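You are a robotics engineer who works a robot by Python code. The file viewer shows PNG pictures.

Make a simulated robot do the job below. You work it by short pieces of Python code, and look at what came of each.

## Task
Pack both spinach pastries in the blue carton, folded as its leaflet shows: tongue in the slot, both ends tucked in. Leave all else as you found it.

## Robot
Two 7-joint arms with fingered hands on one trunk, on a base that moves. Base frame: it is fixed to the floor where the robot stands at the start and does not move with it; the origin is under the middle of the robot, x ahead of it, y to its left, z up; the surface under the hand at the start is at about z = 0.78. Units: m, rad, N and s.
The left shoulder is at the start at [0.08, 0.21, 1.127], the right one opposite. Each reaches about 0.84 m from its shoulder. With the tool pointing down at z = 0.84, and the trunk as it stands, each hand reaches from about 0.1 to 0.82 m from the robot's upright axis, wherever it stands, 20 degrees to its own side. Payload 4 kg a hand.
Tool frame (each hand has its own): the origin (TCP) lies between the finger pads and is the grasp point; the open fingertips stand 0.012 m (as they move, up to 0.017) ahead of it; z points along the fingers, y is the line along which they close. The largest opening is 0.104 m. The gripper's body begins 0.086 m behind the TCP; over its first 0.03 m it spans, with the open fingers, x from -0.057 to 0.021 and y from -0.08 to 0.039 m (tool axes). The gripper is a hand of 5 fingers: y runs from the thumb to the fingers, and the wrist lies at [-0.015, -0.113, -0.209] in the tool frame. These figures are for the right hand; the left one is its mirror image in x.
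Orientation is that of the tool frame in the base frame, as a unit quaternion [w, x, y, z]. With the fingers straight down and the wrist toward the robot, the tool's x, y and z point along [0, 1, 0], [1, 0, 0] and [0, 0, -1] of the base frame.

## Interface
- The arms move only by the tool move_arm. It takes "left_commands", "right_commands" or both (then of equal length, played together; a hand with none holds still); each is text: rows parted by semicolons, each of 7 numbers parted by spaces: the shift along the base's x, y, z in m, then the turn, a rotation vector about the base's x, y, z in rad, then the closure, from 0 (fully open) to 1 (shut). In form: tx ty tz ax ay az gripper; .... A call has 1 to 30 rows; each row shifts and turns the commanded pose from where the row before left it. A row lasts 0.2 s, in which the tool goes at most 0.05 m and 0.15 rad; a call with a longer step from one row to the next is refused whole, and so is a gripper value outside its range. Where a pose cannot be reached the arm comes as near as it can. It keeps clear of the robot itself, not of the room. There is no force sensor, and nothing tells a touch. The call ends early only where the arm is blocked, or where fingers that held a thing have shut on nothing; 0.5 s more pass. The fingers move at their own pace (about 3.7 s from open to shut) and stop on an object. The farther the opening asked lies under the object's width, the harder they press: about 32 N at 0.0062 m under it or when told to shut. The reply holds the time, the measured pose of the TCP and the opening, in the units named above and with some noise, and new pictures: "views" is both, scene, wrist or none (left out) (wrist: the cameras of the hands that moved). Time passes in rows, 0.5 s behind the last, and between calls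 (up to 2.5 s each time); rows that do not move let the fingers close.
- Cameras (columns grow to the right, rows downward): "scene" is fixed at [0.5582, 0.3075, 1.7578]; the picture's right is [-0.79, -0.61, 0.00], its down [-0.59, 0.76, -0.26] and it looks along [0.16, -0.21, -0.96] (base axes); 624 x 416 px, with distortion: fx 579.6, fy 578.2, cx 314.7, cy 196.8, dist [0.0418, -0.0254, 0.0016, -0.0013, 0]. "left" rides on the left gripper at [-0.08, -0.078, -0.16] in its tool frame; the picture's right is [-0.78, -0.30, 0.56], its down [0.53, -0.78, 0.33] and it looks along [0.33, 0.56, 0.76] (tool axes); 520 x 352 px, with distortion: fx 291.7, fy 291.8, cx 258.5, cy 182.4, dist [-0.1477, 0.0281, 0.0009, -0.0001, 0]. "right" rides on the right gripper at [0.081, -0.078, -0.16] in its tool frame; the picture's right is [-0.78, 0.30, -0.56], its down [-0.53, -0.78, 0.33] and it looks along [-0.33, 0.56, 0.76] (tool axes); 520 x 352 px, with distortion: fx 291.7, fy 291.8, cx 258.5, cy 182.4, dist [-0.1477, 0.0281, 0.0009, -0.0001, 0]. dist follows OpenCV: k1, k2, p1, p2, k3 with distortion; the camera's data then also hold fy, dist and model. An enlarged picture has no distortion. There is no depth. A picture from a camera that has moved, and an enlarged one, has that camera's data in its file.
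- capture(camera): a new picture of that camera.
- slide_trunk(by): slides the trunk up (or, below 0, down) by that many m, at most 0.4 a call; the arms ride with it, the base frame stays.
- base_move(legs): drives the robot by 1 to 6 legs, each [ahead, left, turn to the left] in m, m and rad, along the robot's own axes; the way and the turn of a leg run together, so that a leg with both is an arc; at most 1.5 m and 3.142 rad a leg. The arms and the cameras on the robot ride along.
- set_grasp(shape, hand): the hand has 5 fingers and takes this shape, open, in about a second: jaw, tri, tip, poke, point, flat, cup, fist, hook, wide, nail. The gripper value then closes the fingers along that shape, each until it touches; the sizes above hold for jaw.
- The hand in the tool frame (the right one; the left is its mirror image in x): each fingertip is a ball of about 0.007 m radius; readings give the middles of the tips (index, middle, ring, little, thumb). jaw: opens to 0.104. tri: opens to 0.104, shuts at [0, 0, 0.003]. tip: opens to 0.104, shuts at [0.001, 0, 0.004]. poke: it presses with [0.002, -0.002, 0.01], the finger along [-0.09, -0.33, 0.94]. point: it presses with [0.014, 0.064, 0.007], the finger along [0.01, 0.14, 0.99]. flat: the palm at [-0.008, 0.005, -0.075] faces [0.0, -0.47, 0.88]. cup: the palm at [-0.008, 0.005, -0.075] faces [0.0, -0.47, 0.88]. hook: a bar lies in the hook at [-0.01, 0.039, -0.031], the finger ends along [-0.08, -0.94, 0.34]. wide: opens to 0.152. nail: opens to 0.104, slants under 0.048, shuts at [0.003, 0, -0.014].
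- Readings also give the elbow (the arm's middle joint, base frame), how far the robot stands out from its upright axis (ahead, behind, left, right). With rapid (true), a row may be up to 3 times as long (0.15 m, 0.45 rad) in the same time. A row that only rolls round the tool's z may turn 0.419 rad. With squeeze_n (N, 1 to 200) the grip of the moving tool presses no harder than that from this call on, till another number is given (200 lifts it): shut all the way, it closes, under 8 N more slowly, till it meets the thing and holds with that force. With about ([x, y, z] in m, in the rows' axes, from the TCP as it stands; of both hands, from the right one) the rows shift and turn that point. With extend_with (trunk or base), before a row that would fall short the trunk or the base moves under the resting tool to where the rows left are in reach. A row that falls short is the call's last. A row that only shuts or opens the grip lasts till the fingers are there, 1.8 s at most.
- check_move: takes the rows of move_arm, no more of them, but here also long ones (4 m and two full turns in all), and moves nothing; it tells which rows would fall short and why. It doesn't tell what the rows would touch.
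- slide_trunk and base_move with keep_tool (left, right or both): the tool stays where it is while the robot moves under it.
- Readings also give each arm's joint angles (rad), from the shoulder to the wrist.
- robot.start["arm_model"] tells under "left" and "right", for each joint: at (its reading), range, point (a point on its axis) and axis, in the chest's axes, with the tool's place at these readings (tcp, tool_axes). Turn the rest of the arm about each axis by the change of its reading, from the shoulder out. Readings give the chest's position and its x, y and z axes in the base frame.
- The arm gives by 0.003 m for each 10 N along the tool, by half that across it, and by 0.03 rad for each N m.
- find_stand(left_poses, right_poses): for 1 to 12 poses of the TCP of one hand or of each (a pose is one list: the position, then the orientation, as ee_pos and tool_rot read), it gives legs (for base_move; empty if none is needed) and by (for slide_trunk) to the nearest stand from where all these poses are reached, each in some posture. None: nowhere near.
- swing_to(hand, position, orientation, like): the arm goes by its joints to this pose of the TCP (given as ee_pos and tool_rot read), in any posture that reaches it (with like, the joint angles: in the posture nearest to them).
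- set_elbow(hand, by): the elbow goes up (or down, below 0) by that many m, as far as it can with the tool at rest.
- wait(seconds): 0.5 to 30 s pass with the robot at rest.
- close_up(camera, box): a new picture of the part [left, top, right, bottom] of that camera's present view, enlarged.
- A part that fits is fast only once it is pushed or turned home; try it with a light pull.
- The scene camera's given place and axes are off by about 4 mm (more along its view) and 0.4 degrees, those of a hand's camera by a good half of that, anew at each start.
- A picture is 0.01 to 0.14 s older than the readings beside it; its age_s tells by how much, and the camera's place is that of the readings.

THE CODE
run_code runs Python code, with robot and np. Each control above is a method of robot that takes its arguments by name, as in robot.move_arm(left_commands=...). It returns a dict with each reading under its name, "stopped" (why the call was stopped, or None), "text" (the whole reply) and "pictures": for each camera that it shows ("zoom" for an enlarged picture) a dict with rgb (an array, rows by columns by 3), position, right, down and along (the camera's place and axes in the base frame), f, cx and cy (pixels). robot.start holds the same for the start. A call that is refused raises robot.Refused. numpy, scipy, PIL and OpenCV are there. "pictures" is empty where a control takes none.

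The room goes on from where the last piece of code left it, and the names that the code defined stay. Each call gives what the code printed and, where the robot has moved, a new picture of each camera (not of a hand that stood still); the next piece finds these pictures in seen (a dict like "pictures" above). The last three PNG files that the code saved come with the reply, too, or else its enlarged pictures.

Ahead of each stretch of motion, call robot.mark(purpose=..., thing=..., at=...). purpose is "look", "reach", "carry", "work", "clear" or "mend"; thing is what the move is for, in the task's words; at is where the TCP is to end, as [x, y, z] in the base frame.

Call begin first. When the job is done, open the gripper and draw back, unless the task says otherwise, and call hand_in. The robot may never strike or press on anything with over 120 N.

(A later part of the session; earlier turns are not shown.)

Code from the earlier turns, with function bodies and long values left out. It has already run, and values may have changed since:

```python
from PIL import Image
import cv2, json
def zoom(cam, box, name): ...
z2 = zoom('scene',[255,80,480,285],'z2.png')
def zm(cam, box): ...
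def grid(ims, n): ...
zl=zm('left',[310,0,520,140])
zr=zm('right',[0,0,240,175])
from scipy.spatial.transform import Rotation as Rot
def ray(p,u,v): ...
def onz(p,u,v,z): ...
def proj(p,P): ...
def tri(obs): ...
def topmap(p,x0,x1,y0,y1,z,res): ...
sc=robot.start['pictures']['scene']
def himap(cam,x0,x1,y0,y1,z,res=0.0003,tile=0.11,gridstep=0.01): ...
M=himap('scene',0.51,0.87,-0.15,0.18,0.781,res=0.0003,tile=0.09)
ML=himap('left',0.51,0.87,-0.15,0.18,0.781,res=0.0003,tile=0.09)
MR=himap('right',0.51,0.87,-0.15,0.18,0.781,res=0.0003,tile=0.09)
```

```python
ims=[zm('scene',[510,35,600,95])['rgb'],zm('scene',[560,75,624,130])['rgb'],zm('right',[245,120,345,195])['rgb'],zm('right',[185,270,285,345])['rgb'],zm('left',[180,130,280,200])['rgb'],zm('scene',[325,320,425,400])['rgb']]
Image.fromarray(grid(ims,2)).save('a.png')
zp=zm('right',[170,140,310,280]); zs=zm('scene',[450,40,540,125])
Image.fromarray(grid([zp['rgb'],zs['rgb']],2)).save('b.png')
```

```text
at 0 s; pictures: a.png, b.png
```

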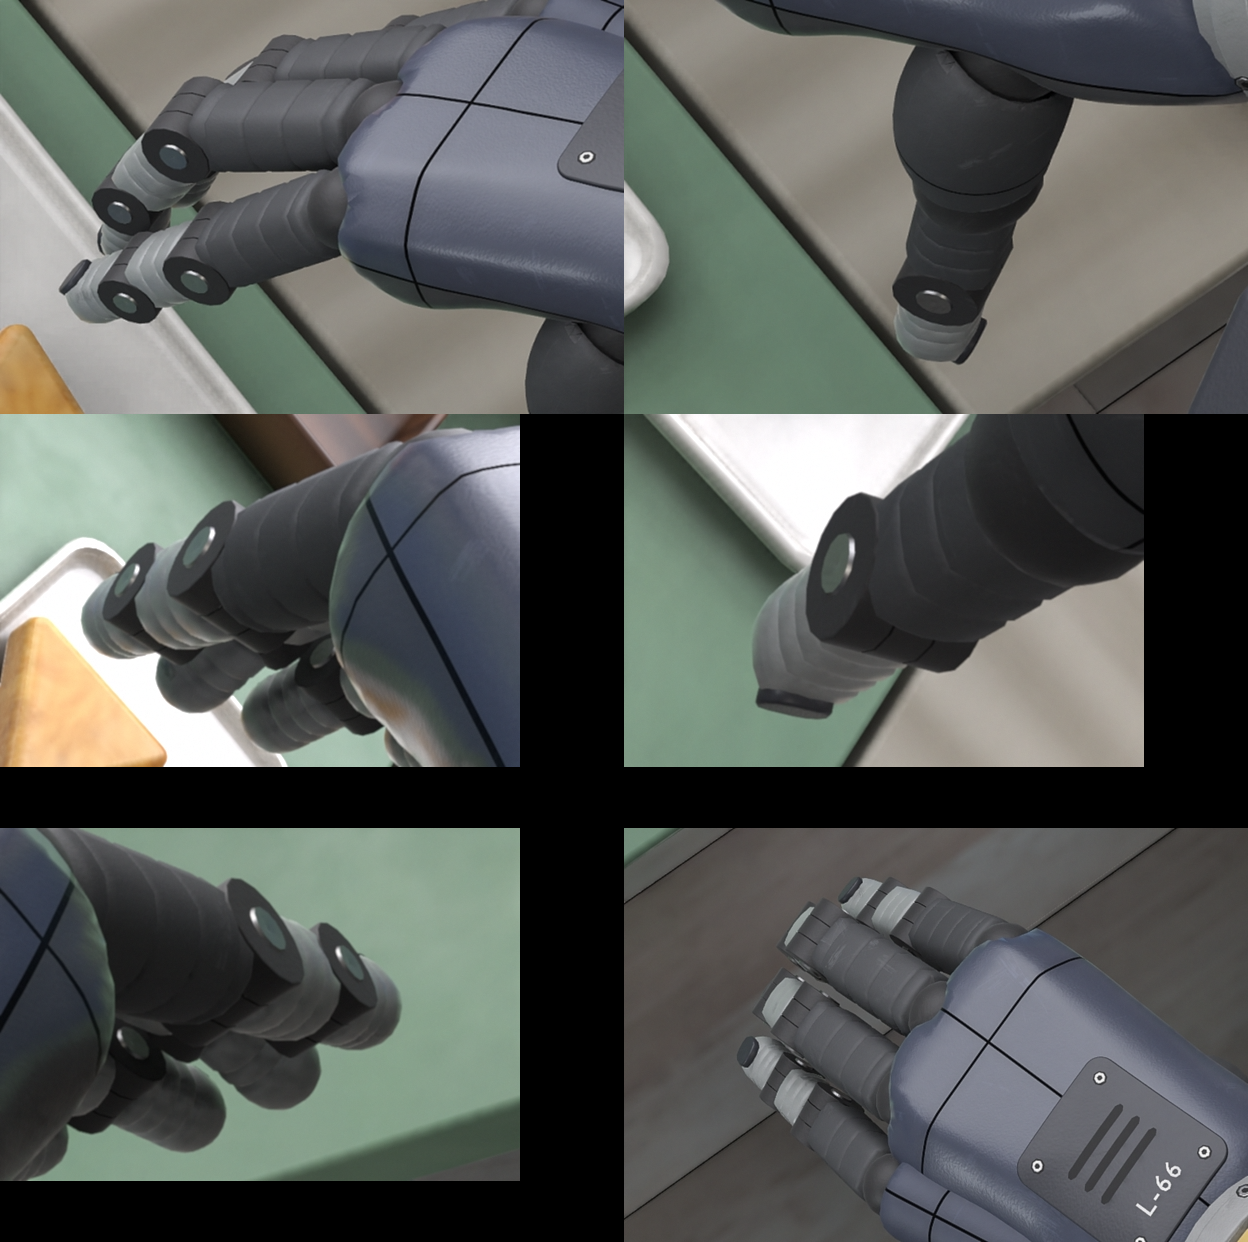

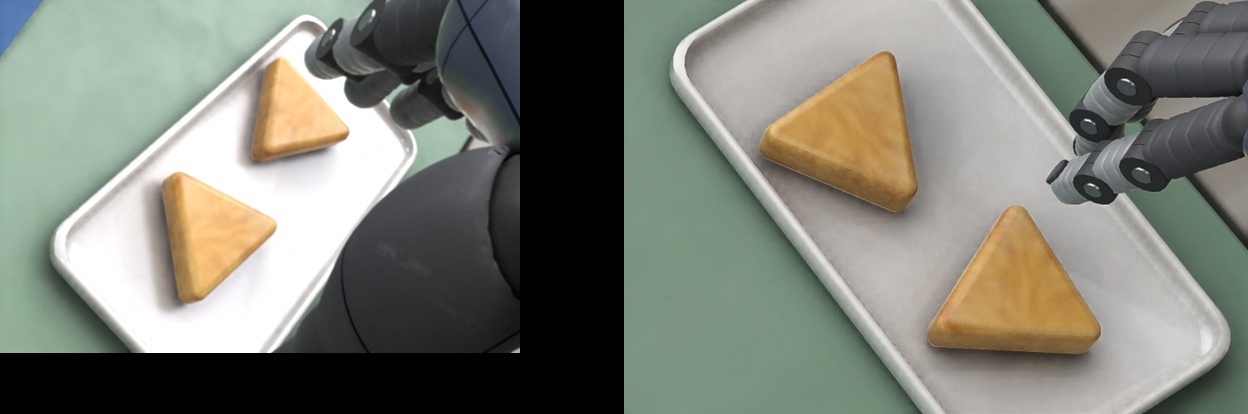

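```python
# pastry top vertices
pa=[((178,177),(940-624,328)),((273,226),(1016-624,210)),((199,292),(1096-624,331))]
pb=[((279,61),(770-624,133)),((346,131),(887-624,56)),((263,150),(909-624,190))]
for P in (pa,pb):
    V=[tri([(zp,*a),(zs,*b)]) for a,b in P]
    for v in V: print(v)
    print('centroid',np.mean([v[0] for v in V],0))
for z in (0.15,0.3):
    print([onz(sc,u,v,z)[:2] for u,v in [(447,372),(492,303),(578,292),(624,320)]])
AM=robot.start['arm_model']
def fk(side,q,chest):
    m=AM[side]; R=np.eye(3); t=np.zeros(3); pts=[]; axs=[]
    for i in range(7):
        p=np.array(m['point'][i]); a=np.array(m['axis'][i]); a=a/np.linalg.norm(a)
        pts.append(R@p+t+chest); axs.append(R@a)
        Ri=Rot.from_rotvec(a*(q[i]-m['at'][i])).as_matrix()
        t=R@(p-Ri@p)+t; R=R@Ri
    return R@np.array(m['tcp'])+t+chest, R@np.array(m['tool_axes']).T, np.array(pts), np.array(axs)
def ik(side,pos,Rm,chest,q0,it=150):
    lo,hi=np.array(AM[side]['range']).T; q=np.clip(np.array(q0,float),lo,hi)
    for k in range(it):
        p,R,pts,axs=fk(side,q,chest)
        e=np.r_[pos-p,0.3*Rot.from_matrix(Rm@R.T).as_rotvec()]
        if np.linalg.norm(e)<2e-4: break
        J=np.vstack([np.cross(axs,p-pts).T,0.3*axs.T])
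        for _ in range(3):
            dq=J.T@np.linalg.solve(J@J.T+1e-4*np.eye(6),e)
            bl=((q>=hi-1e-6)&(dq>0))|((q<=lo+1e-6)&(dq<0))
            if not bl.any(): break
            J[:,bl]=0
        q=np.clip(q+dq*min(1,0.25/max(1e-9,np.abs(dq).max())),lo,hi)
    return q,np.linalg.norm(e),pts
R0=np.array([[0,1,0],[1,0,0],[0,0,-1.]]).T
def ori(yaw=0,tilt=0,roll=0):
    # yaw about base z; tilt>0: fingers slant toward the palm/thumb side; roll about tool y
    return Rot.from_euler('z',yaw,degrees=True).as_matrix()@R0@Rot.from_euler('x',tilt,degrees=True).as_matrix()@Rot.from_euler('y',roll,degrees=True).as_matrix()
print(ori(0,40),ori(-90,50))
tests={'pick1':([0.55,-0.26,0.795],ori(69)),'pick1b':([0.55,-0.26,0.795],ori(-54)),'pick2':([0.64,-0.275,0.795],ori(47)),'place':([0.62,0.045,0.795],ori(0)),
'tongue':([0.82,0.01,0.785],ori(0,25)),'end':([0.58,-0.14,0.785],ori(-90,35)),'lid':([0.72,-0.06,0.785],ori(-90,45)),'lidtop':([0.6,-0.06,0.92],ori(-90,50)),'front':([0.48,0.0,0.77],ori(0,-30)),'frontside':([0.49,-0.06,0.785],ori(-90,45))}
for adv in (0.15,0.2):
  for up in (0.05,0.15,0.25):
    ch=np.array([adv,0,1.128+up]); print(adv,up)
    for n,(p,Rm) in tests.items():
        q,e,pts=ik('right',np.array(p),Rm,ch,AM['right']['at'])
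        print('  ',n,round(e,4),q.round(2),'elbow',pts[3].round(2))
```

```text
(array([ 0.5656, -0.231 ,  0.7916]), [0.001100516891638281, 0.0011005168916383692])
(array([ 0.5695, -0.2885,  0.7911]), [0.0014059380404657308, 0.0014059380404657814])
(array([ 0.5194, -0.2625,  0.796 ]), [0.001393854472298195, 0.0013938544722982746])
centroid [ 0.5515 -0.2607  0.7929]
(array([ 0.6596, -0.2563,  0.7927]), [0.0023235187021036314, 0.0023235187021035733])
(array([ 0.643 , -0.3093,  0.7955]), [0.001594176983916103, 0.0015941769839160735])
(array([ 0.6051, -0.2685,  0.792 ]), [0.0028881029969301908, 0.002888102996930218])
centroid [ 0.6359 -0.2781  0.7934]
[array([0.2564, 0.1258]), array([ 0.2615, -0.0985]), array([ 0.0942, -0.268 ]), array([-0.0409, -0.2793])]
[array([0.2845, 0.1427]), array([ 0.2892, -0.0606]), array([ 0.1374, -0.2143]), array([ 0.015 , -0.2245])]
[[ 0.      0.766  -0.6428]
 [ 1.      0.      0.    ]
 [ 0.     -0.6428 -0.766 ]] [[ 1.      0.     -0.    ]
 [ 0.     -0.6428  0.766 ]
 [ 0.     -0.766  -0.6428]]
0.15 0.05
   pick1 0.0 [ 0.33  0.28  0.21  1.64  0.63 -1.95 -1.5 ] elbow [ 0.29 -0.23  0.88]
   pick1b 0.0 [-0.18 -0.03  0.04  1.96 -0.56 -1.59  0.97] elbow [ 0.2  -0.21  0.88]
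   pick2 0.0 [ 0.28  0.41  0.2   1.47  0.54 -1.66 -1.19] elbow [ 0.33 -0.23  0.9 ]
   place 0.0 [-0.56  0.37 -0.19  1.52 -0.36 -1.41  0.73] elbow [ 0.31 -0.16  0.89]
   tongue 0.0271 [-0.34  1.3   0.02  0.03 -0.1  -1.08  0.37] elbow [ 0.49 -0.11  1.08]
   end 0.0 [-0.43  0.32  0.37  1.66 -0.16 -1.97  1.58] elbow [ 0.3  -0.17  0.89]
   lid 0.0 [-0.4   0.79  0.47  0.97 -0.19 -1.7   1.6 ] elbow [ 0.41 -0.12  0.96]
   lidtop 0.0001 [-0.99  1.12  1.3   1.7  -0.93 -2.    1.06] elbow [0.36 0.02 1.04]
   front 0.0 [-0.4  -0.38 -0.64  1.77 -1.38 -1.03  1.44] elbow [ 0.12 -0.27  0.9 ]
   frontside 0.0001 [-1.66  0.31  1.54  1.93 -0.18 -1.92  1.62] elbow [ 0.2  -0.12  0.89]
0.15 0.15
   pick1 0.0 [ 0.3   0.19  0.25  1.39  0.59 -1.68 -1.7 ] elbow [ 0.27 -0.22  0.98]
   pick1b 0.0 [-0.15 -0.12  0.01  1.69 -0.58 -1.29  1.16] elbow [ 0.17 -0.22  0.98]
   pick2 0.0 [ 0.27  0.34  0.22  1.22  0.55 -1.4  -1.36] elbow [ 0.31 -0.23  0.99]
   place 0.0 [-0.56  0.3  -0.21  1.27 -0.42 -1.11  0.87] elbow [ 0.29 -0.18  0.99]
   tongue 0.054 [-0.34  1.14  0.03  0.03 -0.12 -0.88  0.4 ] elbow [ 0.48 -0.12  1.13]
   end 0.0001 [-0.36  0.21  0.29  1.43 -0.1  -1.64  1.65] elbow [ 0.27 -0.19  0.98]
   lid 0.0 [-0.33  0.75  0.42  0.68 -0.15 -1.39  1.61] elbow [ 0.41 -0.14  1.05]
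   lidtop 0.0 [-0.92  0.64  1.07  1.61 -0.35 -1.94  1.39] elbow [ 0.32 -0.06  1.03]
   front 0.0 [-0.15 -0.36 -0.73  1.4  -1.66 -0.87  1.81] elbow [ 0.11 -0.24  1.  ]
   frontside 0.0 [-0.49 -0.06  0.15  1.67  0.14 -1.57  1.91] elbow [ 0.19 -0.23  0.98]
0.15 0.25
   pick1 0.0 [ 0.29  0.23  0.28  1.02  0.57 -1.42 -1.91] elbow [ 0.28 -0.22  1.08]
   pick1b 0.0 [-0.12 -0.08 -0.02  1.33 -0.67 -1.02  1.37] elbow [ 0.18 -0.22  1.08]
   pick2 0.0 [ 0.29  0.39  0.24  0.82  0.6  -1.12 -1.59] elbow [ 0.32 -0.23  1.09]
   place 0.0 [-0.57  0.34 -0.23  0.89 -0.52 -0.82  1.09] elbow [ 0.3  -0.17  1.09]
   tongue 0.094 [-0.34  0.99  0.04  0.03 -0.16 -0.68  0.43] elbow [ 0.45 -0.13  1.2 ]
   end 0.0 [-0.3   0.22  0.23  1.09 -0.09 -1.31  1.67] elbow [ 0.27 -0.19  1.08]
   lid 0.0066 [-0.18  0.9   0.36  0.03 -0.18 -0.91  1.63] elbow [ 0.45 -0.16  1.18]
   lidtop 0.0 [-0.51  0.31  0.44  1.4   0.1  -1.67  1.67] elbow [ 0.29 -0.17  1.09]
   front 0.0 [ 0.06 -0.15 -1.07  0.89 -1.73 -0.98  2.21] elbow [ 0.17 -0.22  1.08]
   frontside 0.0002 [-0.4  -0.04  0.07  1.32  0.14 -1.24  1.85] elbow [ 0.2  -0.22  1.08]
0.2 0.05
   pick1 0.0002 [ 0.35  0.14  0.26  1.8   0.66 -2.01 -1.54] elbow [ 0.3  -0.21  0.88]
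   pick1b 0.0001 [-0.17 -0.21  0.    2.1  -0.57 -1.58  1.01] elbow [ 0.2  -0.22  0.89]
   pick2 0.0 [ 0.29  0.27  0.25  1.65  0.57 -1.73 -1.21] elbow [ 0.34 -0.22  0.88]
   place 0.0002 [-0.6   0.26 -0.25  1.66 -0.41 -1.48  0.8 ] elbow [ 0.33 -0.18  0.88]
   tongue 0.0001 [-0.37  1.15  0.    0.3  -0.08 -1.26  0.39] elbow [ 0.53 -0.11  1.04]
   end 0.0 [-0.9   0.22  0.85  1.84 -0.22 -1.99  1.54] elbow [ 0.3  -0.16  0.88]
   lid 0.0 [-0.48  0.63  0.47  1.24 -0.13 -1.8   1.62] elbow [ 0.42 -0.13  0.93]
   lidtop 0.0 [-1.14  1.14  1.4   1.9  -1.01 -1.99  0.97] elbow [0.37 0.04 1.05]
   front 0.0 [-0.35 -0.51 -0.75  1.79 -1.54 -1.07  1.53] elbow [ 0.13 -0.28  0.92]
   frontside 0.0001 [-1.87  0.73  1.99  2.08 -0.53 -1.74  1.25] elbow [ 0.2  -0.02  0.96]
0.2 0.15
   pick1 0.0 [ 0.28  0.05  0.32  1.54  0.62 -1.73 -1.74] elbow [ 0.28 -0.2   0.98]
   pick1b 0.0001 [-0.12 -0.29 -0.04  1.82 -0.61 -1.26  1.21] elbow [ 0.17 -0.22  1.  ]
   pick2 0.0 [ 0.27  0.19  0.27  1.4   0.58 -1.45 -1.39] elbow [ 0.32 -0.21  0.98]
   place 0.0002 [-0.58  0.18 -0.27  1.41 -0.46 -1.18  0.95] elbow [ 0.31 -0.2   0.98]
   tongue 0.0185 [-0.37  1.12  0.    0.03 -0.1  -0.93  0.42] elbow [ 0.52 -0.12  1.13]
   end 0.0 [-0.36  0.04  0.22  1.61 -0.04 -1.66  1.71] elbow [ 0.27 -0.21  0.98]
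   lid 0.0002 [-0.41  0.55  0.41  0.99 -0.07 -1.49  1.63] elbow [ 0.4  -0.15  1.01]
   lidtop 0.0001 [-1.19  0.64  1.36  1.8  -0.44 -1.95  1.29] elbow [ 0.33 -0.04  1.04]
   front 0.0 [-0.1  -0.5  -0.77  1.41 -1.82 -0.9   1.9 ] elbow [ 0.12 -0.24  1.02]
   frontside 0.0 [-0.44 -0.22  0.03  1.8   0.14 -1.53  1.97] elbow [ 0.2  -0.25  0.99]
0.2 0.25
   pick1 0.0 [ 0.26  0.08  0.36  1.18  0.6  -1.46 -1.95] elbow [ 0.28 -0.2   1.08]
   pick1b 0.0 [-0.06 -0.24 -0.08  1.45 -0.71 -0.99  1.41] elbow [ 0.19 -0.22  1.09]
   pick2 0.0 [ 0.27  0.22  0.3   1.03  0.62 -1.19 -1.61] elbow [ 0.33 -0.22  1.08]
   place 0.0 [-0.58  0.21 -0.31  1.04 -0.56 -0.89  1.17] elbow [ 0.32 -0.19  1.08]
   tongue 0.0597 [-0.37  0.97  0.02  0.03 -0.14 -0.71  0.46] elbow [ 0.5  -0.12  1.19]
   end 0.0 [-0.29  0.05  0.15  1.26 -0.04 -1.32  1.72] elbow [ 0.27 -0.21  1.08]
   lid 0.0 [-0.31  0.62  0.36  0.53 -0.07 -1.12  1.62] elbow [ 0.43 -0.15  1.12]
   lidtop 0.0 [-0.53  0.14  0.37  1.58  0.17 -1.68  1.76] elbow [ 0.29 -0.19  1.08]
   front 0.0001 [ 0.12 -0.31 -1.01  0.91 -1.94 -0.99  2.27] elbow [ 0.18 -0.22  1.1 ]
   frontside 0.0 [-0.35 -0.19 -0.04  1.45  0.13 -1.2   1.91] elbow [ 0.2  -0.24  1.09]
at 0 s; pictures: none, as the robot has not moved
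```

```python
from scipy.ndimage import map_coordinates, gaussian_filter1d
from scipy.optimize import least_squares
def c2w(cp,P):
    P=np.atleast_2d(np.array(P,float)); c,s=np.cos(cp[2]),np.sin(cp[2])
    return np.stack([cp[0]+c*P[:,0]-s*P[:,1],cp[1]+s*P[:,0]+c*P[:,1],cp[3]+P[:,2]],1)
def rect(a=0.0447,b=0.075): return np.array([[a,b,0],[a,-b,0],[-a,-b,0],[-a,b,0]])
def zoom_at(cam,P,pad=12):
    full=robot.capture(camera=cam)['pictures'][cam]; H,W=full['rgb'].shape[:2]
    uv=proj(full,P)
    b=[int(max(0,uv[:,0].min()-pad)),int(max(0,uv[:,1].min()-pad)),int(min(W,uv[:,0].max()+pad)),int(min(H,uv[:,1].max()+pad))]
    return zm(cam,b)
def rect_obs(p,cp,win=0.012):
    g=p['rgb'].astype(float); g=g[...,0]; H,W=g.shape; out=[]
    Rr=rect()
    for k in range(4):
        A,B=Rr[k],Rr[(k+1)%4]; d=(B-A)/np.linalg.norm(B-A); n=np.array([-d[1],d[0],0]); pts=[]
        for t in np.linspace(0.12,0.88,40):
            s=np.linspace(-win,win,161)
            uv=proj(p,c2w(cp,A+(B-A)*t+s[:,None]*n))
            if uv.min()<1 or uv[:,0].max()>W-2 or uv[:,1].max()>H-2: continue
            v=gaussian_filter1d(map_coordinates(g,[uv[:,1],uv[:,0]],order=1),2)
            r=np.minimum(v-np.roll(v,14),v-np.roll(v,-14)); r[:15]=0; r[-15:]=0; i=r.argmax()
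            if r[i]<45: continue
            w=np.clip(v[i-12:i+13]-(v[i]-0.6*r[i]),0,None); pts.append((uv[i-12:i+13]*w[:,None]).sum(0)/w.sum())
        if len(pts)<8: continue
        pts=np.array(pts,np.float32); l=cv2.fitLine(pts,cv2.DIST_HUBER,0,0.01,0.01).ravel()
        e=np.abs((pts-l[2:])@np.array([-l[1],l[0]])); pts=pts[e<0.8]
        if len(pts)<8: continue
        l=cv2.fitLine(pts,cv2.DIST_L2,0,0.01,0.01).ravel(); tt=(pts-l[2:])@l[:2]
        out+= [(k,*(l[2:]+l[:2]*tt.min())),(k,*(l[2:]+l[:2]*tt.max()))]
    return out
CP=np.array([0.615,0.011,np.radians(-1),0.782])
OBS=[]
def add_obs(cam,epoch=0,cp=None):
    cp=CP if cp is None else cp
    p=zoom_at(cam,c2w(cp,rect(0.06,0.09)),2); o=rect_obs(p,cp); OBS.append((cam,p,o,epoch)); print(cam,len(o)); return p
for c in ('scene','left','right'): add_obs(c)
start_pics={c:robot.start['pictures'][c] for c in ('scene','left','right')}
def corr(p,d):
    A=np.array([p['right'],p['down'],p['along']]).T; U,_,Vt=np.linalg.svd(A); A=U@Vt
    B=A@Rot.from_rotvec(d[3:6]).as_matrix(); q=dict(p)
    q['position']=np.array(p['position'])+A@d[:3]; q['right'],q['down'],q['along']=B.T
    return q
CI={'scene':0,'left':1,'right':2}
PTS=[]  # extra tie points: list of [(cam,p,u,v),...]
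def bundle(nep=1,cps=None):
    nv=len(OBS)
    x0=np.r_[np.zeros(18),0.782,0.0447,0.075,np.concatenate([c[:3] for c in (cps or [CP])]),np.zeros(6*nv)]
    def res(x):
        r=[x[:3]/[0.003,0.003,0.006],x[3:6]/0.005,x[6:9]/0.0018,x[9:12]/0.003,x[12:15]/0.0018,x[15:18]/0.003,[(x[18]-0.7815)/0.004]]
        Rr=rect(x[19],x[20]); off=21+3*nep
        for j,(cam,p,o,ep) in enumerate(OBS):
            dv=x[off+6*j:off+6*j+6]; r.append(dv/(np.array([0.0005]*3+[0.0015]*3) if cam!='scene' else 1e-5))
            q=corr(p,x[6*CI[cam]:6*CI[cam]+6]+dv); W=c2w(np.r_[x[21+3*ep:24+3*ep],x[18]],Rr); uv=proj(q,W)
            for k,u,v in o:
                a,b=uv[k],uv[(k+1)%4]; d=(b-a)/np.linalg.norm(b-a); r.append([((u-a[0])*d[1]-(v-a[1])*d[0])/0.4])
        for T in PTS:
            X,e=tri([(corr(p,x[6*CI[c]:6*CI[c]+6]),u,v) for c,p,u,v in T]); r.append(np.array(e)/0.0005)
        return np.concatenate(r)
    s=least_squares(res,x0,x_scale=0.001); cov=np.linalg.inv(s.jac.T@s.jac); sd=np.sqrt(np.diag(cov))
    print('cost',s.cost,'\ncams',s.x[:18].reshape(3,6),'\nz,a,b,poses',s.x[18:21+3*nep],'\nsd',sd[18:21+3*nep])
    return s.x
X=bundle()
```

```text
scene 8
left 8
right 8
cost 4.29807748128809 
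cams [[ 0.0012  0.0009  0.0012 -0.0027  0.0041 -0.0025]
 [-0.0003  0.0003  0.0025 -0.0004 -0.0032  0.0025]
 [ 0.0015  0.0007 -0.001   0.0009  0.0005 -0.0005]] 
z,a,b,poses [ 0.7843  0.0442  0.0743  0.6107  0.0119 -0.0157] 
sd [0.0022 0.0003 0.0004 0.0019 0.0014 0.0025]
at 0 s; pictures: 077_zoom.png, 079_zoom.png, 081_zoom.png
```

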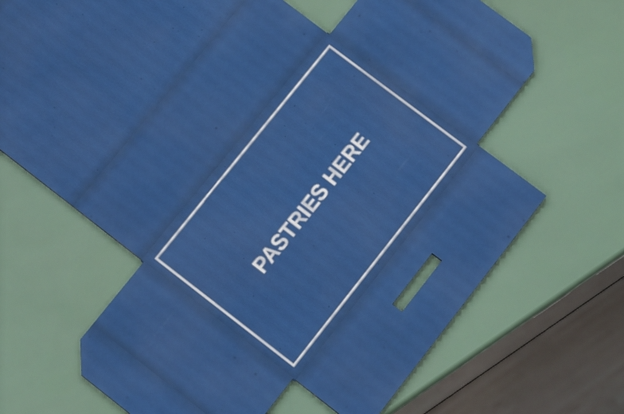

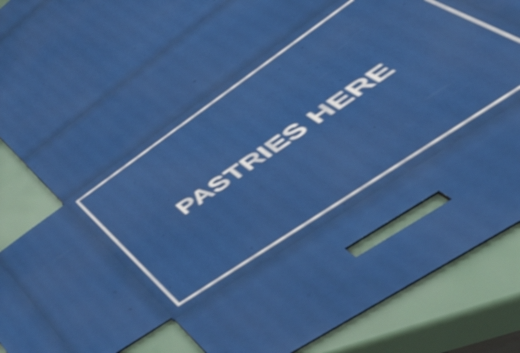

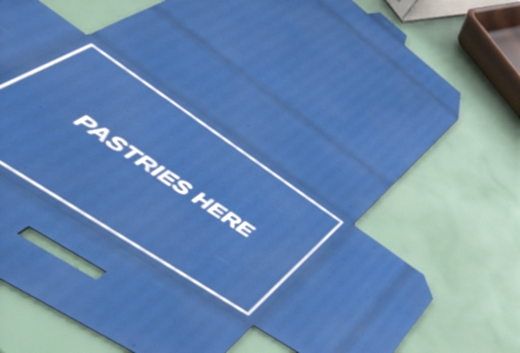

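```python
a=zm('right',[0,170,260,352]); b=zm('left',[190,120,520,352])
Image.fromarray(grid([a['rgb'],b['rgb']],2)).save('a.png')
pr=start_pics['right']; pl=start_pics['left']
print(onz(pr,108,308,0), onz(pl,325,255,0))
print([onz(pr,u,v,0)[:2] for u,v in [(0,215),(50,260),(90,300)]],[onz(pl,u,v,0)[:2] for u,v in [(300,195),(400,165),(515,135)]])
```

```text
[ 0.4456 -0.2794  0.    ] [0.7032 0.4929 0.    ]
[array([0.5444, 0.1657]), array([ 0.4987, -0.0416]), array([ 0.4444, -0.2153])] [array([0.9883, 0.4834]), array([0.8637, 0.0748]), array([ 0.7285, -0.3003])]
at 0 s; pictures: a.png
```

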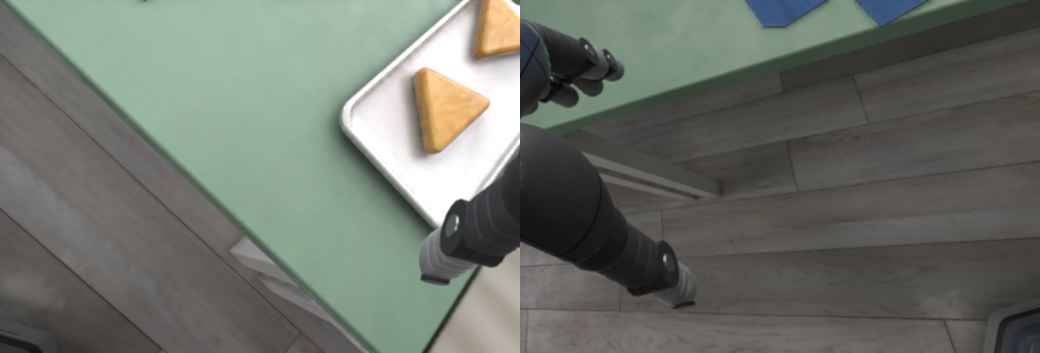

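```python
robot.mark(purpose='reach',thing='spinach pastry',at=[0.696,-0.204,1.03])
r=robot.slide_trunk(by=0.09); print(r['stopped'])
r=robot.base_move(legs=[[0.2,0.02,0]]); print(r['text'])
S=r
```

```text
None
clock: 4.0
left_ee_pos: [0.6632, 0.2698, 1.0178]
left_tool_rot: [-0.001, 0.709, 0.705, 0.0]
left_grip_width: 0.1038
left_shape: jaw
left_fingertips: [[-0.006, 0.0581, 0.0026], [0.0113, 0.0589, 0.0042], [0.0273, 0.0601, -0.0003], [0.0437, 0.057, -0.0187], [-0.0001, -0.0593, 0.0021]]
left_joint angles: [0.201, 0.571, 0.016, 2.082, 0.134, -2.014, -0.119]
left_elbow: [0.4265, 0.2554, 0.9506]
right_ee_pos: [0.6988, -0.2059, 1.0343]
right_tool_rot: [-0.001, 0.709, 0.705, 0.0]
right_grip_width: 0.1036
right_shape: jaw
right_fingertips: [[0.0062, 0.0584, 0.0028], [-0.0112, 0.0591, 0.0042], [-0.0277, 0.0588, -0.0001], [-0.043, 0.0571, -0.0192], [-0.0001, -0.0588, 0.0018]]
right_joint angles: [0.005, 0.684, 0.112, 1.957, -0.002, -1.993, -0.115]
right_elbow: [0.4592, -0.1901, 0.9709]
trunk travel left (down, up): [-0.592, 0.248]
robot x, y, heading: [0.2024, 0.0186, -0.005]
stands out: [0.572, 0.27, 0.315, 0.287]
chest position: [0.2071, 0.0194, 1.2173]
chest axes: [[1.0, -0.0045, -0.0024], [0.0045, 1.0, -0.0001], [0.0024, 0.0001, 1.0]]
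at 4 s; pictures: scene, right, left
```

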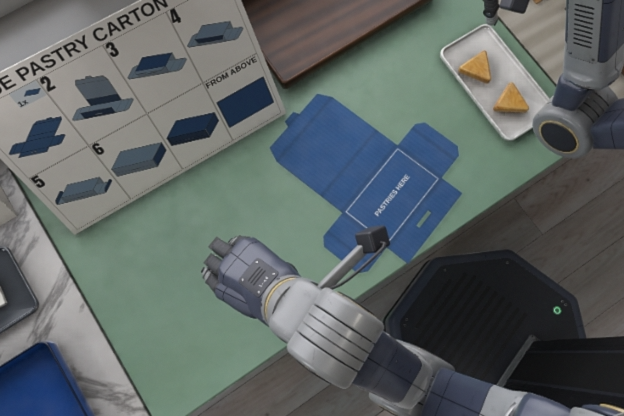

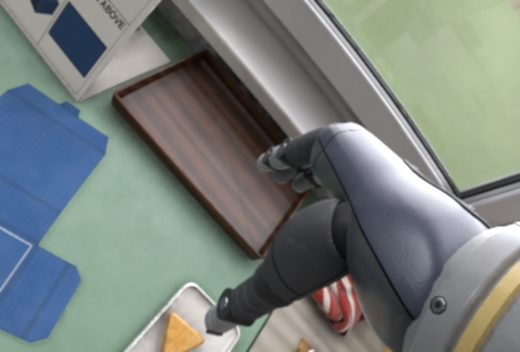

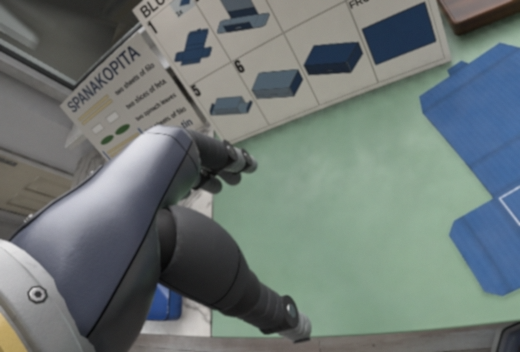

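```python
def cal(cam,p): return corr(p,X[6*CI[cam]:6*CI[cam]+6])
def q2R(q): return Rot.from_quat([q[1],q[2],q[3],q[0]]).as_matrix()
def R2q(R): q=Rot.from_matrix(R).as_quat(); return [float(q[3]),float(q[0]),float(q[1]),float(q[2])]
def meas(side,r=None):
    r=r or S; return np.array(r[side+'_ee_pos']),q2R(r[side+'_tool_rot'])
def tips(side,r=None):
    r=r or S; p,R=meas(side,r); return p+np.array(r[side+'_fingertips'])@R.T
CMD={s:[*meas(s),0.0] for s in ('left','right')}
def path(side,wps,step=0.04,astep=0.14,off=(0,0,0),start=None):
    # wps: (point, R or None, grip or None[, step]); point is that of the tool-frame offset 'off'
    off=np.array(off,float); p,R,g=start or CMD[side]; p=p+R@off; out=[]
    for w in wps:
        p1=p if w[0] is None else np.array(w[0],float); R1=R if len(w)<2 or w[1] is None else w[1]; g1=g if len(w)<3 or w[2] is None else w[2]
        st=w[3] if len(w)>3 else step
        rv=Rot.from_matrix(R1@R.T).as_rotvec()
        n=max(1,int(np.ceil(np.linalg.norm(p1-p)/st-1e-6)),int(np.ceil(np.linalg.norm(rv)/astep)))
        for k in range(1,n+1):
            Rk=Rot.from_rotvec(rv*k/n).as_matrix()@R; out.append([p+(p1-p)*k/n-Rk@off,Rk,g1])
        p,R,g=p1,R1,g1
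    return out
def rows(P,start):
    p,R,_=start; out=[]
    for p1,R1,g in P:
        out.append(' '.join('%.5f'%v for v in [*(p1-p),*Rot.from_matrix(R1@R.T).as_rotvec(),g])); p,R=p1,R1
    return '; '.join(out)
def run(left=None,right=None,check=False,quiet=False,**kw):
    global S
    P={s:list(p) for s,p in (('left',left),('right',right)) if p}
    n=max(len(p) for p in P.values())
    for s in P: P[s]+= [P[s][-1]]*(n-len(P[s]))
    if check:
        k=int(np.ceil(n/30)); idx=sorted(set(list(range(k-1,n,k))+[n-1]))
        r=robot.check_move(**{s+'_commands':rows([P[s][i] for i in idx],CMD[s]) for s in P}); print(r['text']); return r
    for i in range(0,n,30):
        r=robot.move_arm(**{s+'_commands':rows(P[s][i:i+30],CMD[s]) for s in P},**kw); S=r
        for s in P: CMD[s]=list(P[s][min(n,i+30)-1])
        if r['stopped']:
            print('STOPPED',r['stopped']); print(r['text'])
            for s in P: CMD[s]=[*meas(s),CMD[s][2]]
            raise RuntimeError('stopped')
    if not quiet:
        for s in P: stat(s)
    return r
def stat(s):
    p,R=meas(s); print(s,'t',S['clock'],'pos',p,'err mm',((p-CMD[s][0])*1e3).round(1),'rot mrad',(Rot.from_matrix(R@CMD[s][1].T).as_rotvec()*1e3).round(0),'w',S[s+'_grip_width'],'idx',S[s+'_fingertips'][0],'th',S[s+'_fingertips'][4],'idx world',tips(s)[0])
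for P in (pa,pb):
    V=[tri([(cal('right',zp),*a),(cal('scene',zs),*b)]) for a,b in P]
    for v in V: print(v)
    V=np.array([v[0] for v in V]); c=V.mean(0); print('centroid',c,np.degrees(np.arctan2((V-c)[:,1],(V-c)[:,0])))
print(tri([(cal('right',zp),188,304),(cal('scene',zs),1088-624,354)]))
print(tri([(cal('right',zp),256,161),(cal('scene',zs),900-624,212)]))
def flat(p,x0,x1,y0,y1,z,res=0.00025,gs=0.01):
    out=topmap(p,x0,x1,y0,y1,z,res); ov=out.copy()
    for x in np.arange(np.ceil(x0/gs)*gs,x1,gs):
        r=int(round((x1-x)/res)); cv2.line(ov,(0,r),(out.shape[1],r),(255,255,0),1)
    for y in np.arange(np.ceil(y0/gs)*gs,y1,gs):
        c=int(round((y1-y)/res)); cv2.line(ov,(c,0),(c,out.shape[0]),(255,255,0),1)
    out=(out*0.8+ov*0.2).astype(np.uint8)
    for x in np.arange(np.ceil(x0/gs/2)*gs*2,x1,gs*2): cv2.putText(out,'%.2f'%x,(2,int(round((x1-x)/res))-2),0,0.4,(255,255,0))
    for y in np.arange(np.ceil(y0/gs/2)*gs*2,y1,gs*2): cv2.putText(out,'%.2f'%y,(int(round((y1-y)/res))+2,12),0,0.4,(255,255,0))
    return out
Image.fromarray(grid([flat(cal('scene',zs),0.5,0.69,-0.33,-0.2,0.803),flat(cal('right',zp),0.5,0.69,-0.33,-0.2,0.803)],2)).save('a.png')
```

```text
(array([ 0.5607, -0.2287,  0.8   ]), [0.0007818733746284783, 0.0007818733746284992])
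(array([ 0.5642, -0.2842,  0.8014]), [6.459928804188696e-05, 6.45992880417379e-05])
(array([ 0.5151, -0.2587,  0.8066]), [0.0003605781996988769, 0.0003605781996986231])
centroid [ 0.5467 -0.2572  0.8026] [  63.78    -56.9554 -177.2903]
(array([ 0.6536, -0.2538,  0.8002]), [0.0006704826418261228, 0.0006704826418261295])
(array([ 0.6368, -0.3053,  0.8042]), [0.0002908201425310338, 0.0002908201425312393])
(array([ 0.5996, -0.2654,  0.8007]), [0.0012771592739537958, 0.0012771592739538673])
centroid [ 0.63   -0.2748  0.8017] [ 41.6798 -77.4371 162.7873]
(array([ 0.5124, -0.261 ,  0.7894]), [0.001969137159091046, 0.0019691371590911102])
(array([ 0.5987, -0.2673,  0.786 ]), [0.0012137576307113937, 0.0012137576307113586])
at 4 s; pictures: a.png
```

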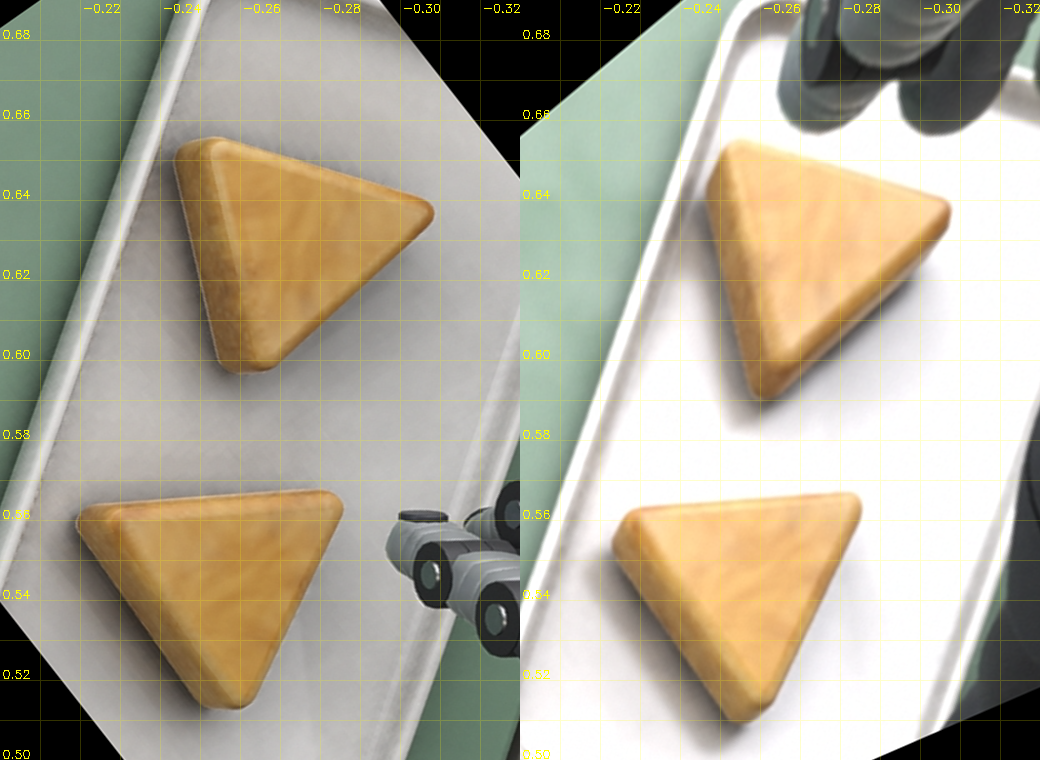

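```python
cF=np.array([0.630,-0.2748]); Rf=ori(-17.5)
gF=np.r_[cF,0.803]-0.007*Rf[:,1]
robot.mark(purpose='reach',thing='spinach pastry',at=gF.tolist())
S=robot.set_grasp(shape='tri',hand='right'); print(S['right_fingertips'])
P=path('right',[(gF+[0,0,0.055],Rf,0.36)],step=0.035)
run(right=P,check=True)
run(right=P); print(S['right_fingertips'],S['right_joint angles'],S['chest position'])
zp2=zoom_at('right',np.array([[0.67,-0.23,0.8],[0.57,-0.33,0.8],[0.67,-0.33,0.8],[0.57,-0.23,0.8]]),5)
Image.fromarray(grid([zp2['rgb'],flat(cal('right',zp2),0.56,0.69,-0.33,-0.2,0.803)],2)).save('a.png')
```

```text
[[0.0092, 0.058, 0.0029], [-0.0081, 0.059, 0.0045], [-0.0256, -0.0069, -0.0497], [-0.0369, -0.0088, -0.056], [0.0, -0.06, 0.0019]]
every row is in reach
right fingertips at the last pose, as now bent (base frame): [[0.68, -0.282, 0.855], [0.675, -0.3, 0.854], [0.607, -0.295, 0.908], [0.602, -0.306, 0.914], [0.565, -0.256, 0.856]]
right t 6.6 pos [ 0.6225 -0.276   0.857 ] err mm [-0.8 -3.3 -1. ] rot mrad [-3.  0.  2.] w 0.0662 idx [0.0092, 0.0397, 0.0048] th [-0.0003, -0.041, 0.0029] idx world [ 0.6631 -0.2791  0.8522]
[[0.0092, 0.0397, 0.0048], [-0.0093, 0.0394, 0.0036], [-0.0242, -0.0072, -0.0565], [-0.0357, -0.0083, -0.0622], [-0.0003, -0.041, 0.0029]] [0.061, -0.023, 0.208, 2.044, -0.019, -1.375, 0.031] [0.2053, 0.0195, 1.2181]
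at 7 s; pictures: scene, right, a.png
```

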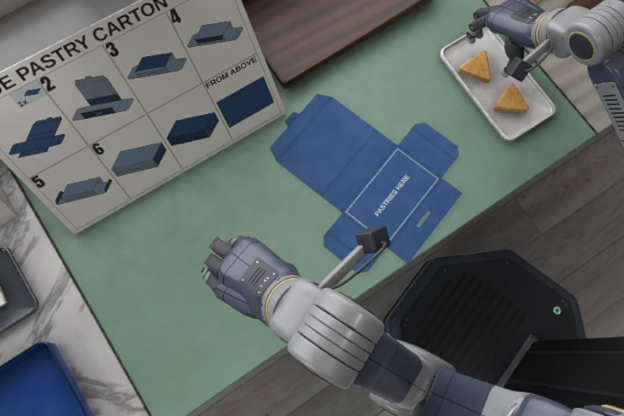

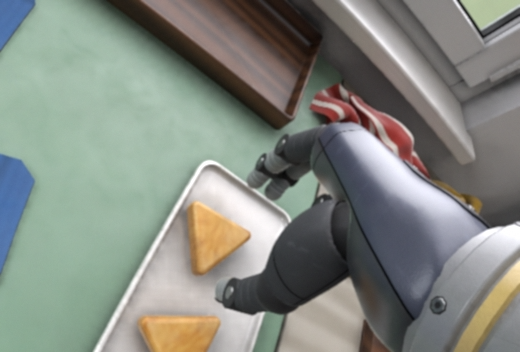

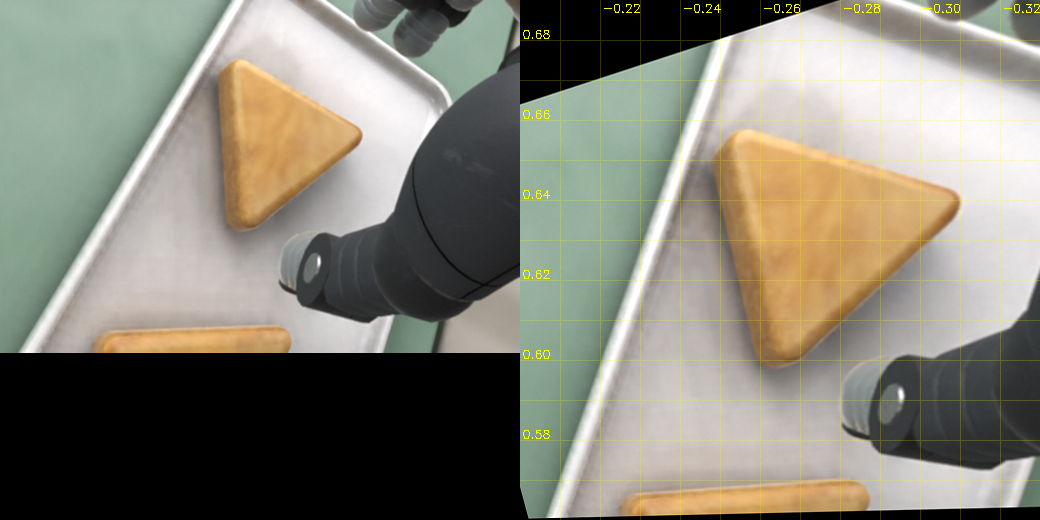

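```python
def draw_tips(p,cam,sides=('left','right'),im=None):
    q=cal(cam,p); im=p['rgb'].copy() if im is None else im
    for s in sides:
        T=tips(s); uv=proj(q,T); d=(T-q['position'])@q['along']
        for (u,v),dd in zip(uv,d):
            if dd>0.03 and abs(u)<3000 and abs(v)<3000: cv2.circle(im,(int(u*16),int(v*16)),int(q['f']*0.007/dd*16),(255,0,0),1,cv2.LINE_AA,4)
    return im
T=tips('right')[[0,1,4]]
a=zoom_at('scene',T,15); b=zoom_at('right',T,25)
print(robot.capture(camera='right')['text'])
Image.fromarray(grid([draw_tips(a,'scene'),draw_tips(b,'right')],2)).save('a.png')
```

```text
taken
at 7 s; pictures: a.png
```

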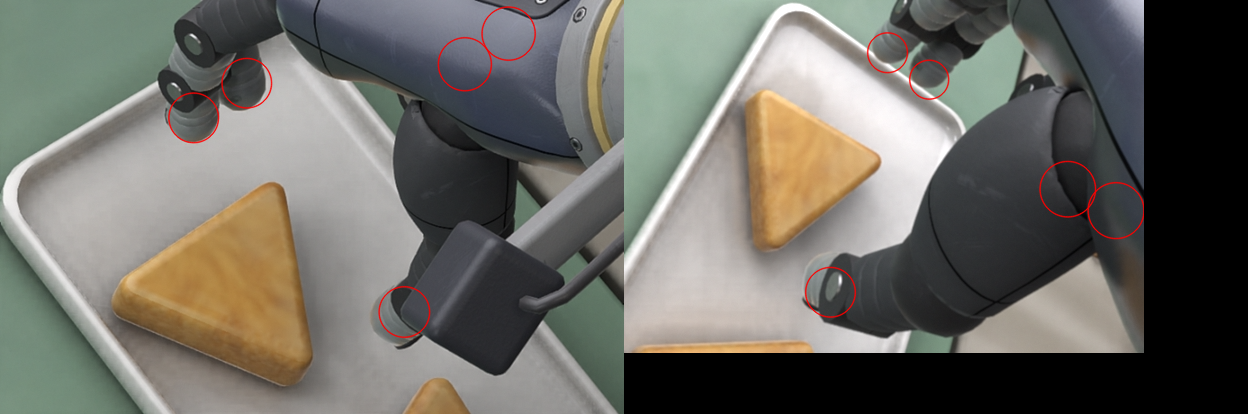

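```python
CMD['right'][0]=meas('right')[0]; CMD['left'][0]=meas('left')[0]
cF=np.array([0.6305,-0.2765]); gF=np.r_[cF,0.8005]-0.0065*Rf[:,1]
robot.mark(purpose='reach',thing='spinach pastry',at=gF.tolist())
run(right=path('right',[(gF+[0,0,0.015],Rf,0.36,0.022),(gF,Rf,0.36,0.008),(None,None,None),(None,None,0.62),(None,None,None),(None,None,None)]),squeeze_n=5)
print(S['right_fingertips'])
T=tips('right')[[0,1,4]]
a=zoom_at('scene',T,20); b=zoom_at('right',T,35)
Image.fromarray(grid([a['rgb'],b['rgb']],2)).save('a.png')
```

```text
right t 9.2 pos [ 0.625  -0.2725  0.8019] err mm [0.7 2.  1.4] rot mrad [-7.  2.  2.] w 0.0502 idx [0.0089, 0.0314, 0.0041] th [-0.0001, -0.0336, 0.0026] idx world [ 0.6576 -0.2734  0.7977]
[[0.0089, 0.0314, 0.0041], [-0.0078, 0.0324, 0.0036], [-0.025, -0.008, -0.063], [-0.0355, -0.0074, -0.068], [-0.0001, -0.0336, 0.0026]]
at 9 s; pictures: scene, right, a.png
```

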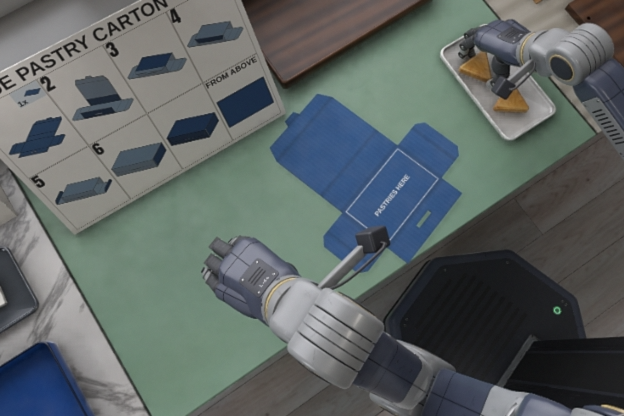

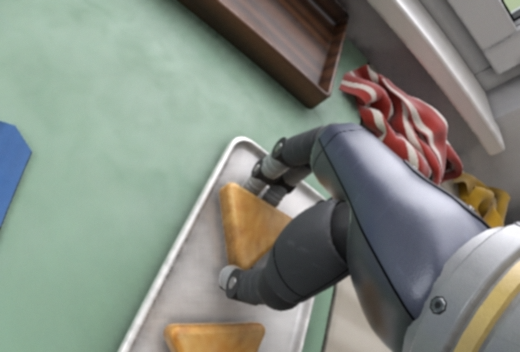

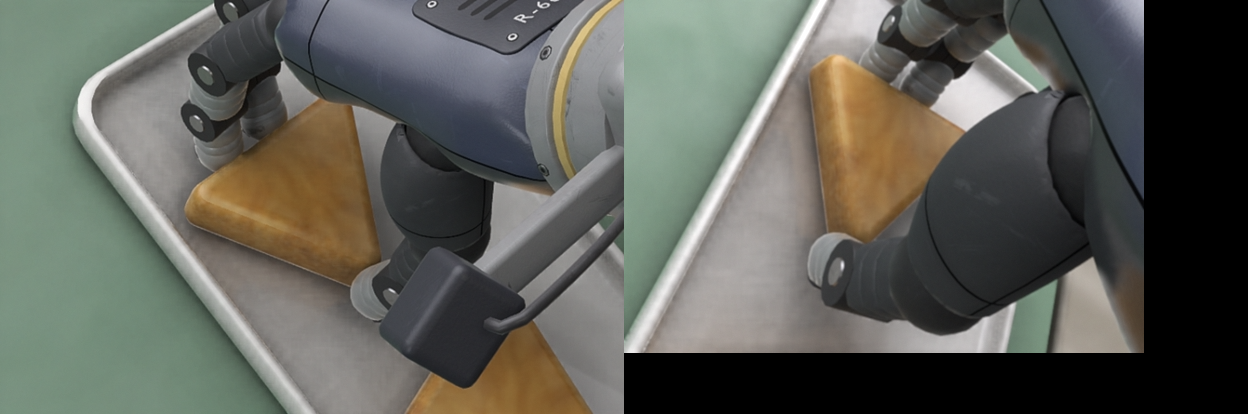

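```python
def camR(p):
    A=np.array([p['right'],p['down'],p['along']]).T; U,_,Vt=np.linalg.svd(A); return U@Vt
MOUNT={}
for s in ('left','right'):
    p,R=meas(s,robot.start); c=start_pics[s]; MOUNT[s]=(R.T@(c['position']-p),R.T@camR(c)); print(MOUNT[s])
def fresh(s,p=None):
    p=p or robot.capture(camera=s)['pictures'][s]; R=camR(p)@MOUNT[s][1].T; return p['position']-R@MOUNT[s][0],R
def refresh():
    for s in ('left','right'):
        p,R=fresh(s); S[s+'_ee_pos']=p; S[s+'_tool_rot']=R2q(R)
print(fresh('right',zp2)[0])
refresh(); stat('right'); stat('left')
zg=meas('right')[0][2]
CMD['right'][0]=meas('right')[0]; CMD['left'][0]=meas('left')[0]
CP=np.array([0.6115,0.0115,-0.0157,0.783])
Rp=ori(-1); pl1=c2w(CP,[-0.001-0.0065,0.033,0])[0]; pl1[2]=zg-0.002
robot.mark(purpose='carry',thing='spinach pastry',at=pl1.tolist())
p0=CMD['right'][0]
run(right=path('right',[(p0+[0,0,0.01],None,None,0.01),(p0+[0,0.005,0.04],None,None,0.02),(pl1+[0,-0.03,0.04],Rp,None,0.035),(pl1+[0,-0.008,0.03],Rp),(pl1+[0,0,0.018],Rp)]))
refresh(); stat('right')
T=tips('right')[[0,1,4]]
a=zoom_at('scene',T,40); b=add_obs('right')
Image.fromarray(grid([draw_tips(a,'scene'),draw_tips(b,'right')],2)).save('a.png')
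```

```text
(array([-0.0805, -0.0777, -0.1599]), array([[-0.7788,  0.5317,  0.3327],
       [-0.2954, -0.7789,  0.5532],
       [ 0.5533,  0.3326,  0.7637]]))
(array([ 0.0796, -0.08  , -0.1601]), array([[-0.7765, -0.5346, -0.3334],
       [ 0.2953, -0.7762,  0.557 ],
       [-0.5566,  0.3341,  0.7606]]))
[ 0.6242 -0.2757  0.8574]
right t 9.2 pos [ 0.6259 -0.2714  0.8009] err mm [1.6 3.2 0.4] rot mrad [-7.  3.  0.] w 0.0502 idx [0.0089, 0.0314, 0.0041] th [-0.0001, -0.0336, 0.0026] idx world [ 0.6585 -0.2723  0.7967]
left t 9.2 pos [0.6639 0.2698 1.0193] err mm [0.7 0.1 1.5] rot mrad [ 2. -2. -0.] w 0.1038 idx [-0.006, 0.0581, 0.0026] th [-0.0001, -0.0593, 0.0021] idx world [0.7219 0.2635 1.0167]
right t 12.8 pos [0.6027 0.0449 0.8167] err mm [-1.8  0.3 -0.2] rot mrad [-3.  3.  2.] w 0.0493 idx [0.0075, 0.0326, 0.0043] th [-0.0006, -0.0329, 0.0029] idx world [0.6354 0.0519 0.8123]
right t 12.8 pos [0.6041 0.0464 0.8156] err mm [-0.4  1.7 -1.3] rot mrad [-2.  4.  1.] w 0.0493 idx [0.0075, 0.0326, 0.0043] th [-0.0006, -0.0329, 0.0029] idx world [0.6368 0.0533 0.8111]
right 8
at 13 s; pictures: scene, right, a.png
```

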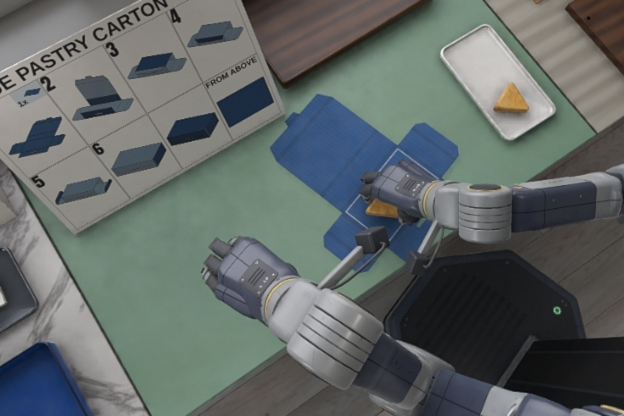

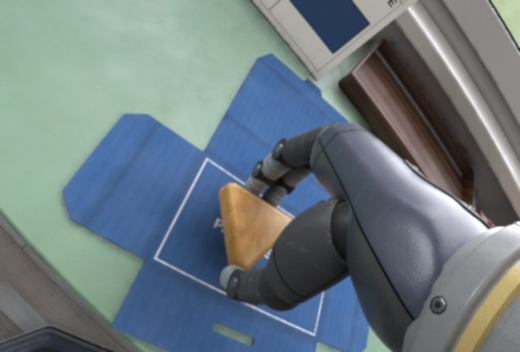

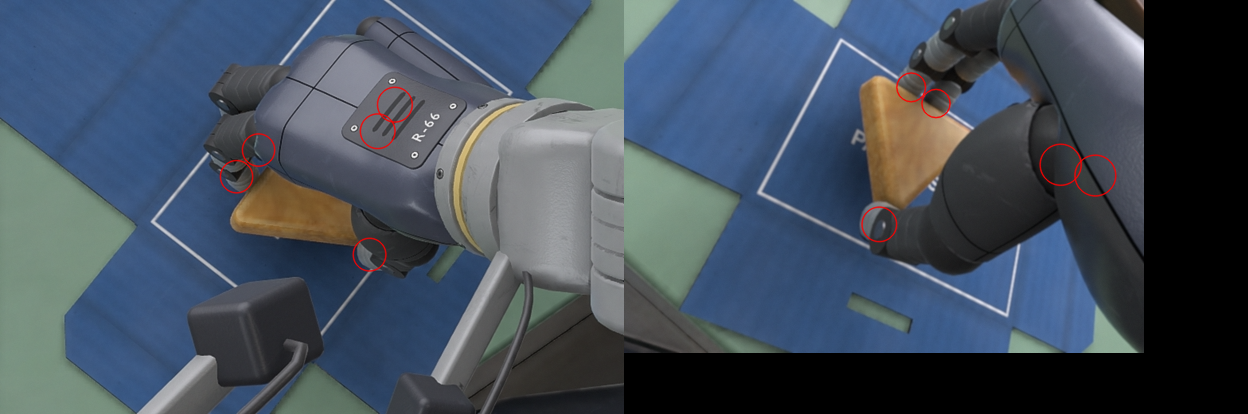

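```python
Mx=np.diag([-1,1,1.])
A=(MOUNT['right'][1]+Mx@MOUNT['left'][1]@Mx)/2; U,_,Vt=np.linalg.svd(A); A=U@Vt
MOUNT={'right':(np.array([0.0806,-0.078,-0.160]),A),'left':(np.array([-0.0804,-0.078,-0.160]),Mx@A@Mx)}
LOG=[]
def refresh():
    for s in ('left','right'):
        p,R=fresh(s)
        if not S.get('_f'):
            p0,R0_=meas(s); LOG.append((s,R.T@(p0-p),Rot.from_matrix(R.T@R0_).as_rotvec()))
        S[s+'_ee_pos']=p; S[s+'_tool_rot']=R2q(R)
    S['_f']=True
_run=run
def go(left=None,right=None,**kw):
    _run(left=left,right=right,quiet=True,**kw); refresh()
    for s,p in (('left',left),('right',right)):
        if p: stat(s)
S['_f']=True; refresh(); stat('right'); stat('left')
X=bundle()
print([onz(cal('right',b),u-624,v,0.818) for u,v in [(876,78),(884,200)]])
```

```text
right t 12.8 pos [0.6025 0.0452 0.8159] err mm [-2.   0.6 -1. ] rot mrad [-3.  2.  2.] w 0.0493 idx [0.0075, 0.0326, 0.0043] th [-0.0006, -0.0329, 0.0029] idx world [0.6352 0.0522 0.8115]
left t 12.8 pos [0.6645 0.2714 1.0172] err mm [ 0.6  1.5 -2.1] rot mrad [ 1.  2. -1.] w 0.1038 idx [-0.006, 0.0581, 0.0026] th [-0.0001, -0.0593, 0.0021] idx world [0.7226 0.265  1.0144]
cost 6.827315305976339 
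cams [[ 0.0001  0.0009 -0.0045 -0.002   0.0025 -0.0024]
 [-0.0007  0.001   0.003  -0.001  -0.0036  0.0026]
 [ 0.0028  0.0012 -0.0012 -0.0005  0.0025 -0.0012]] 
z,a,b,poses [ 0.7807  0.0446  0.075   0.6128  0.0116 -0.0155] 
sd [0.0015 0.0001 0.0002 0.0015 0.0014 0.0021]
[array([0.6263, 0.0717, 0.818 ]), array([0.5791, 0.0482, 0.818 ])]
at 13 s; pictures: none, as the robot has not moved
```

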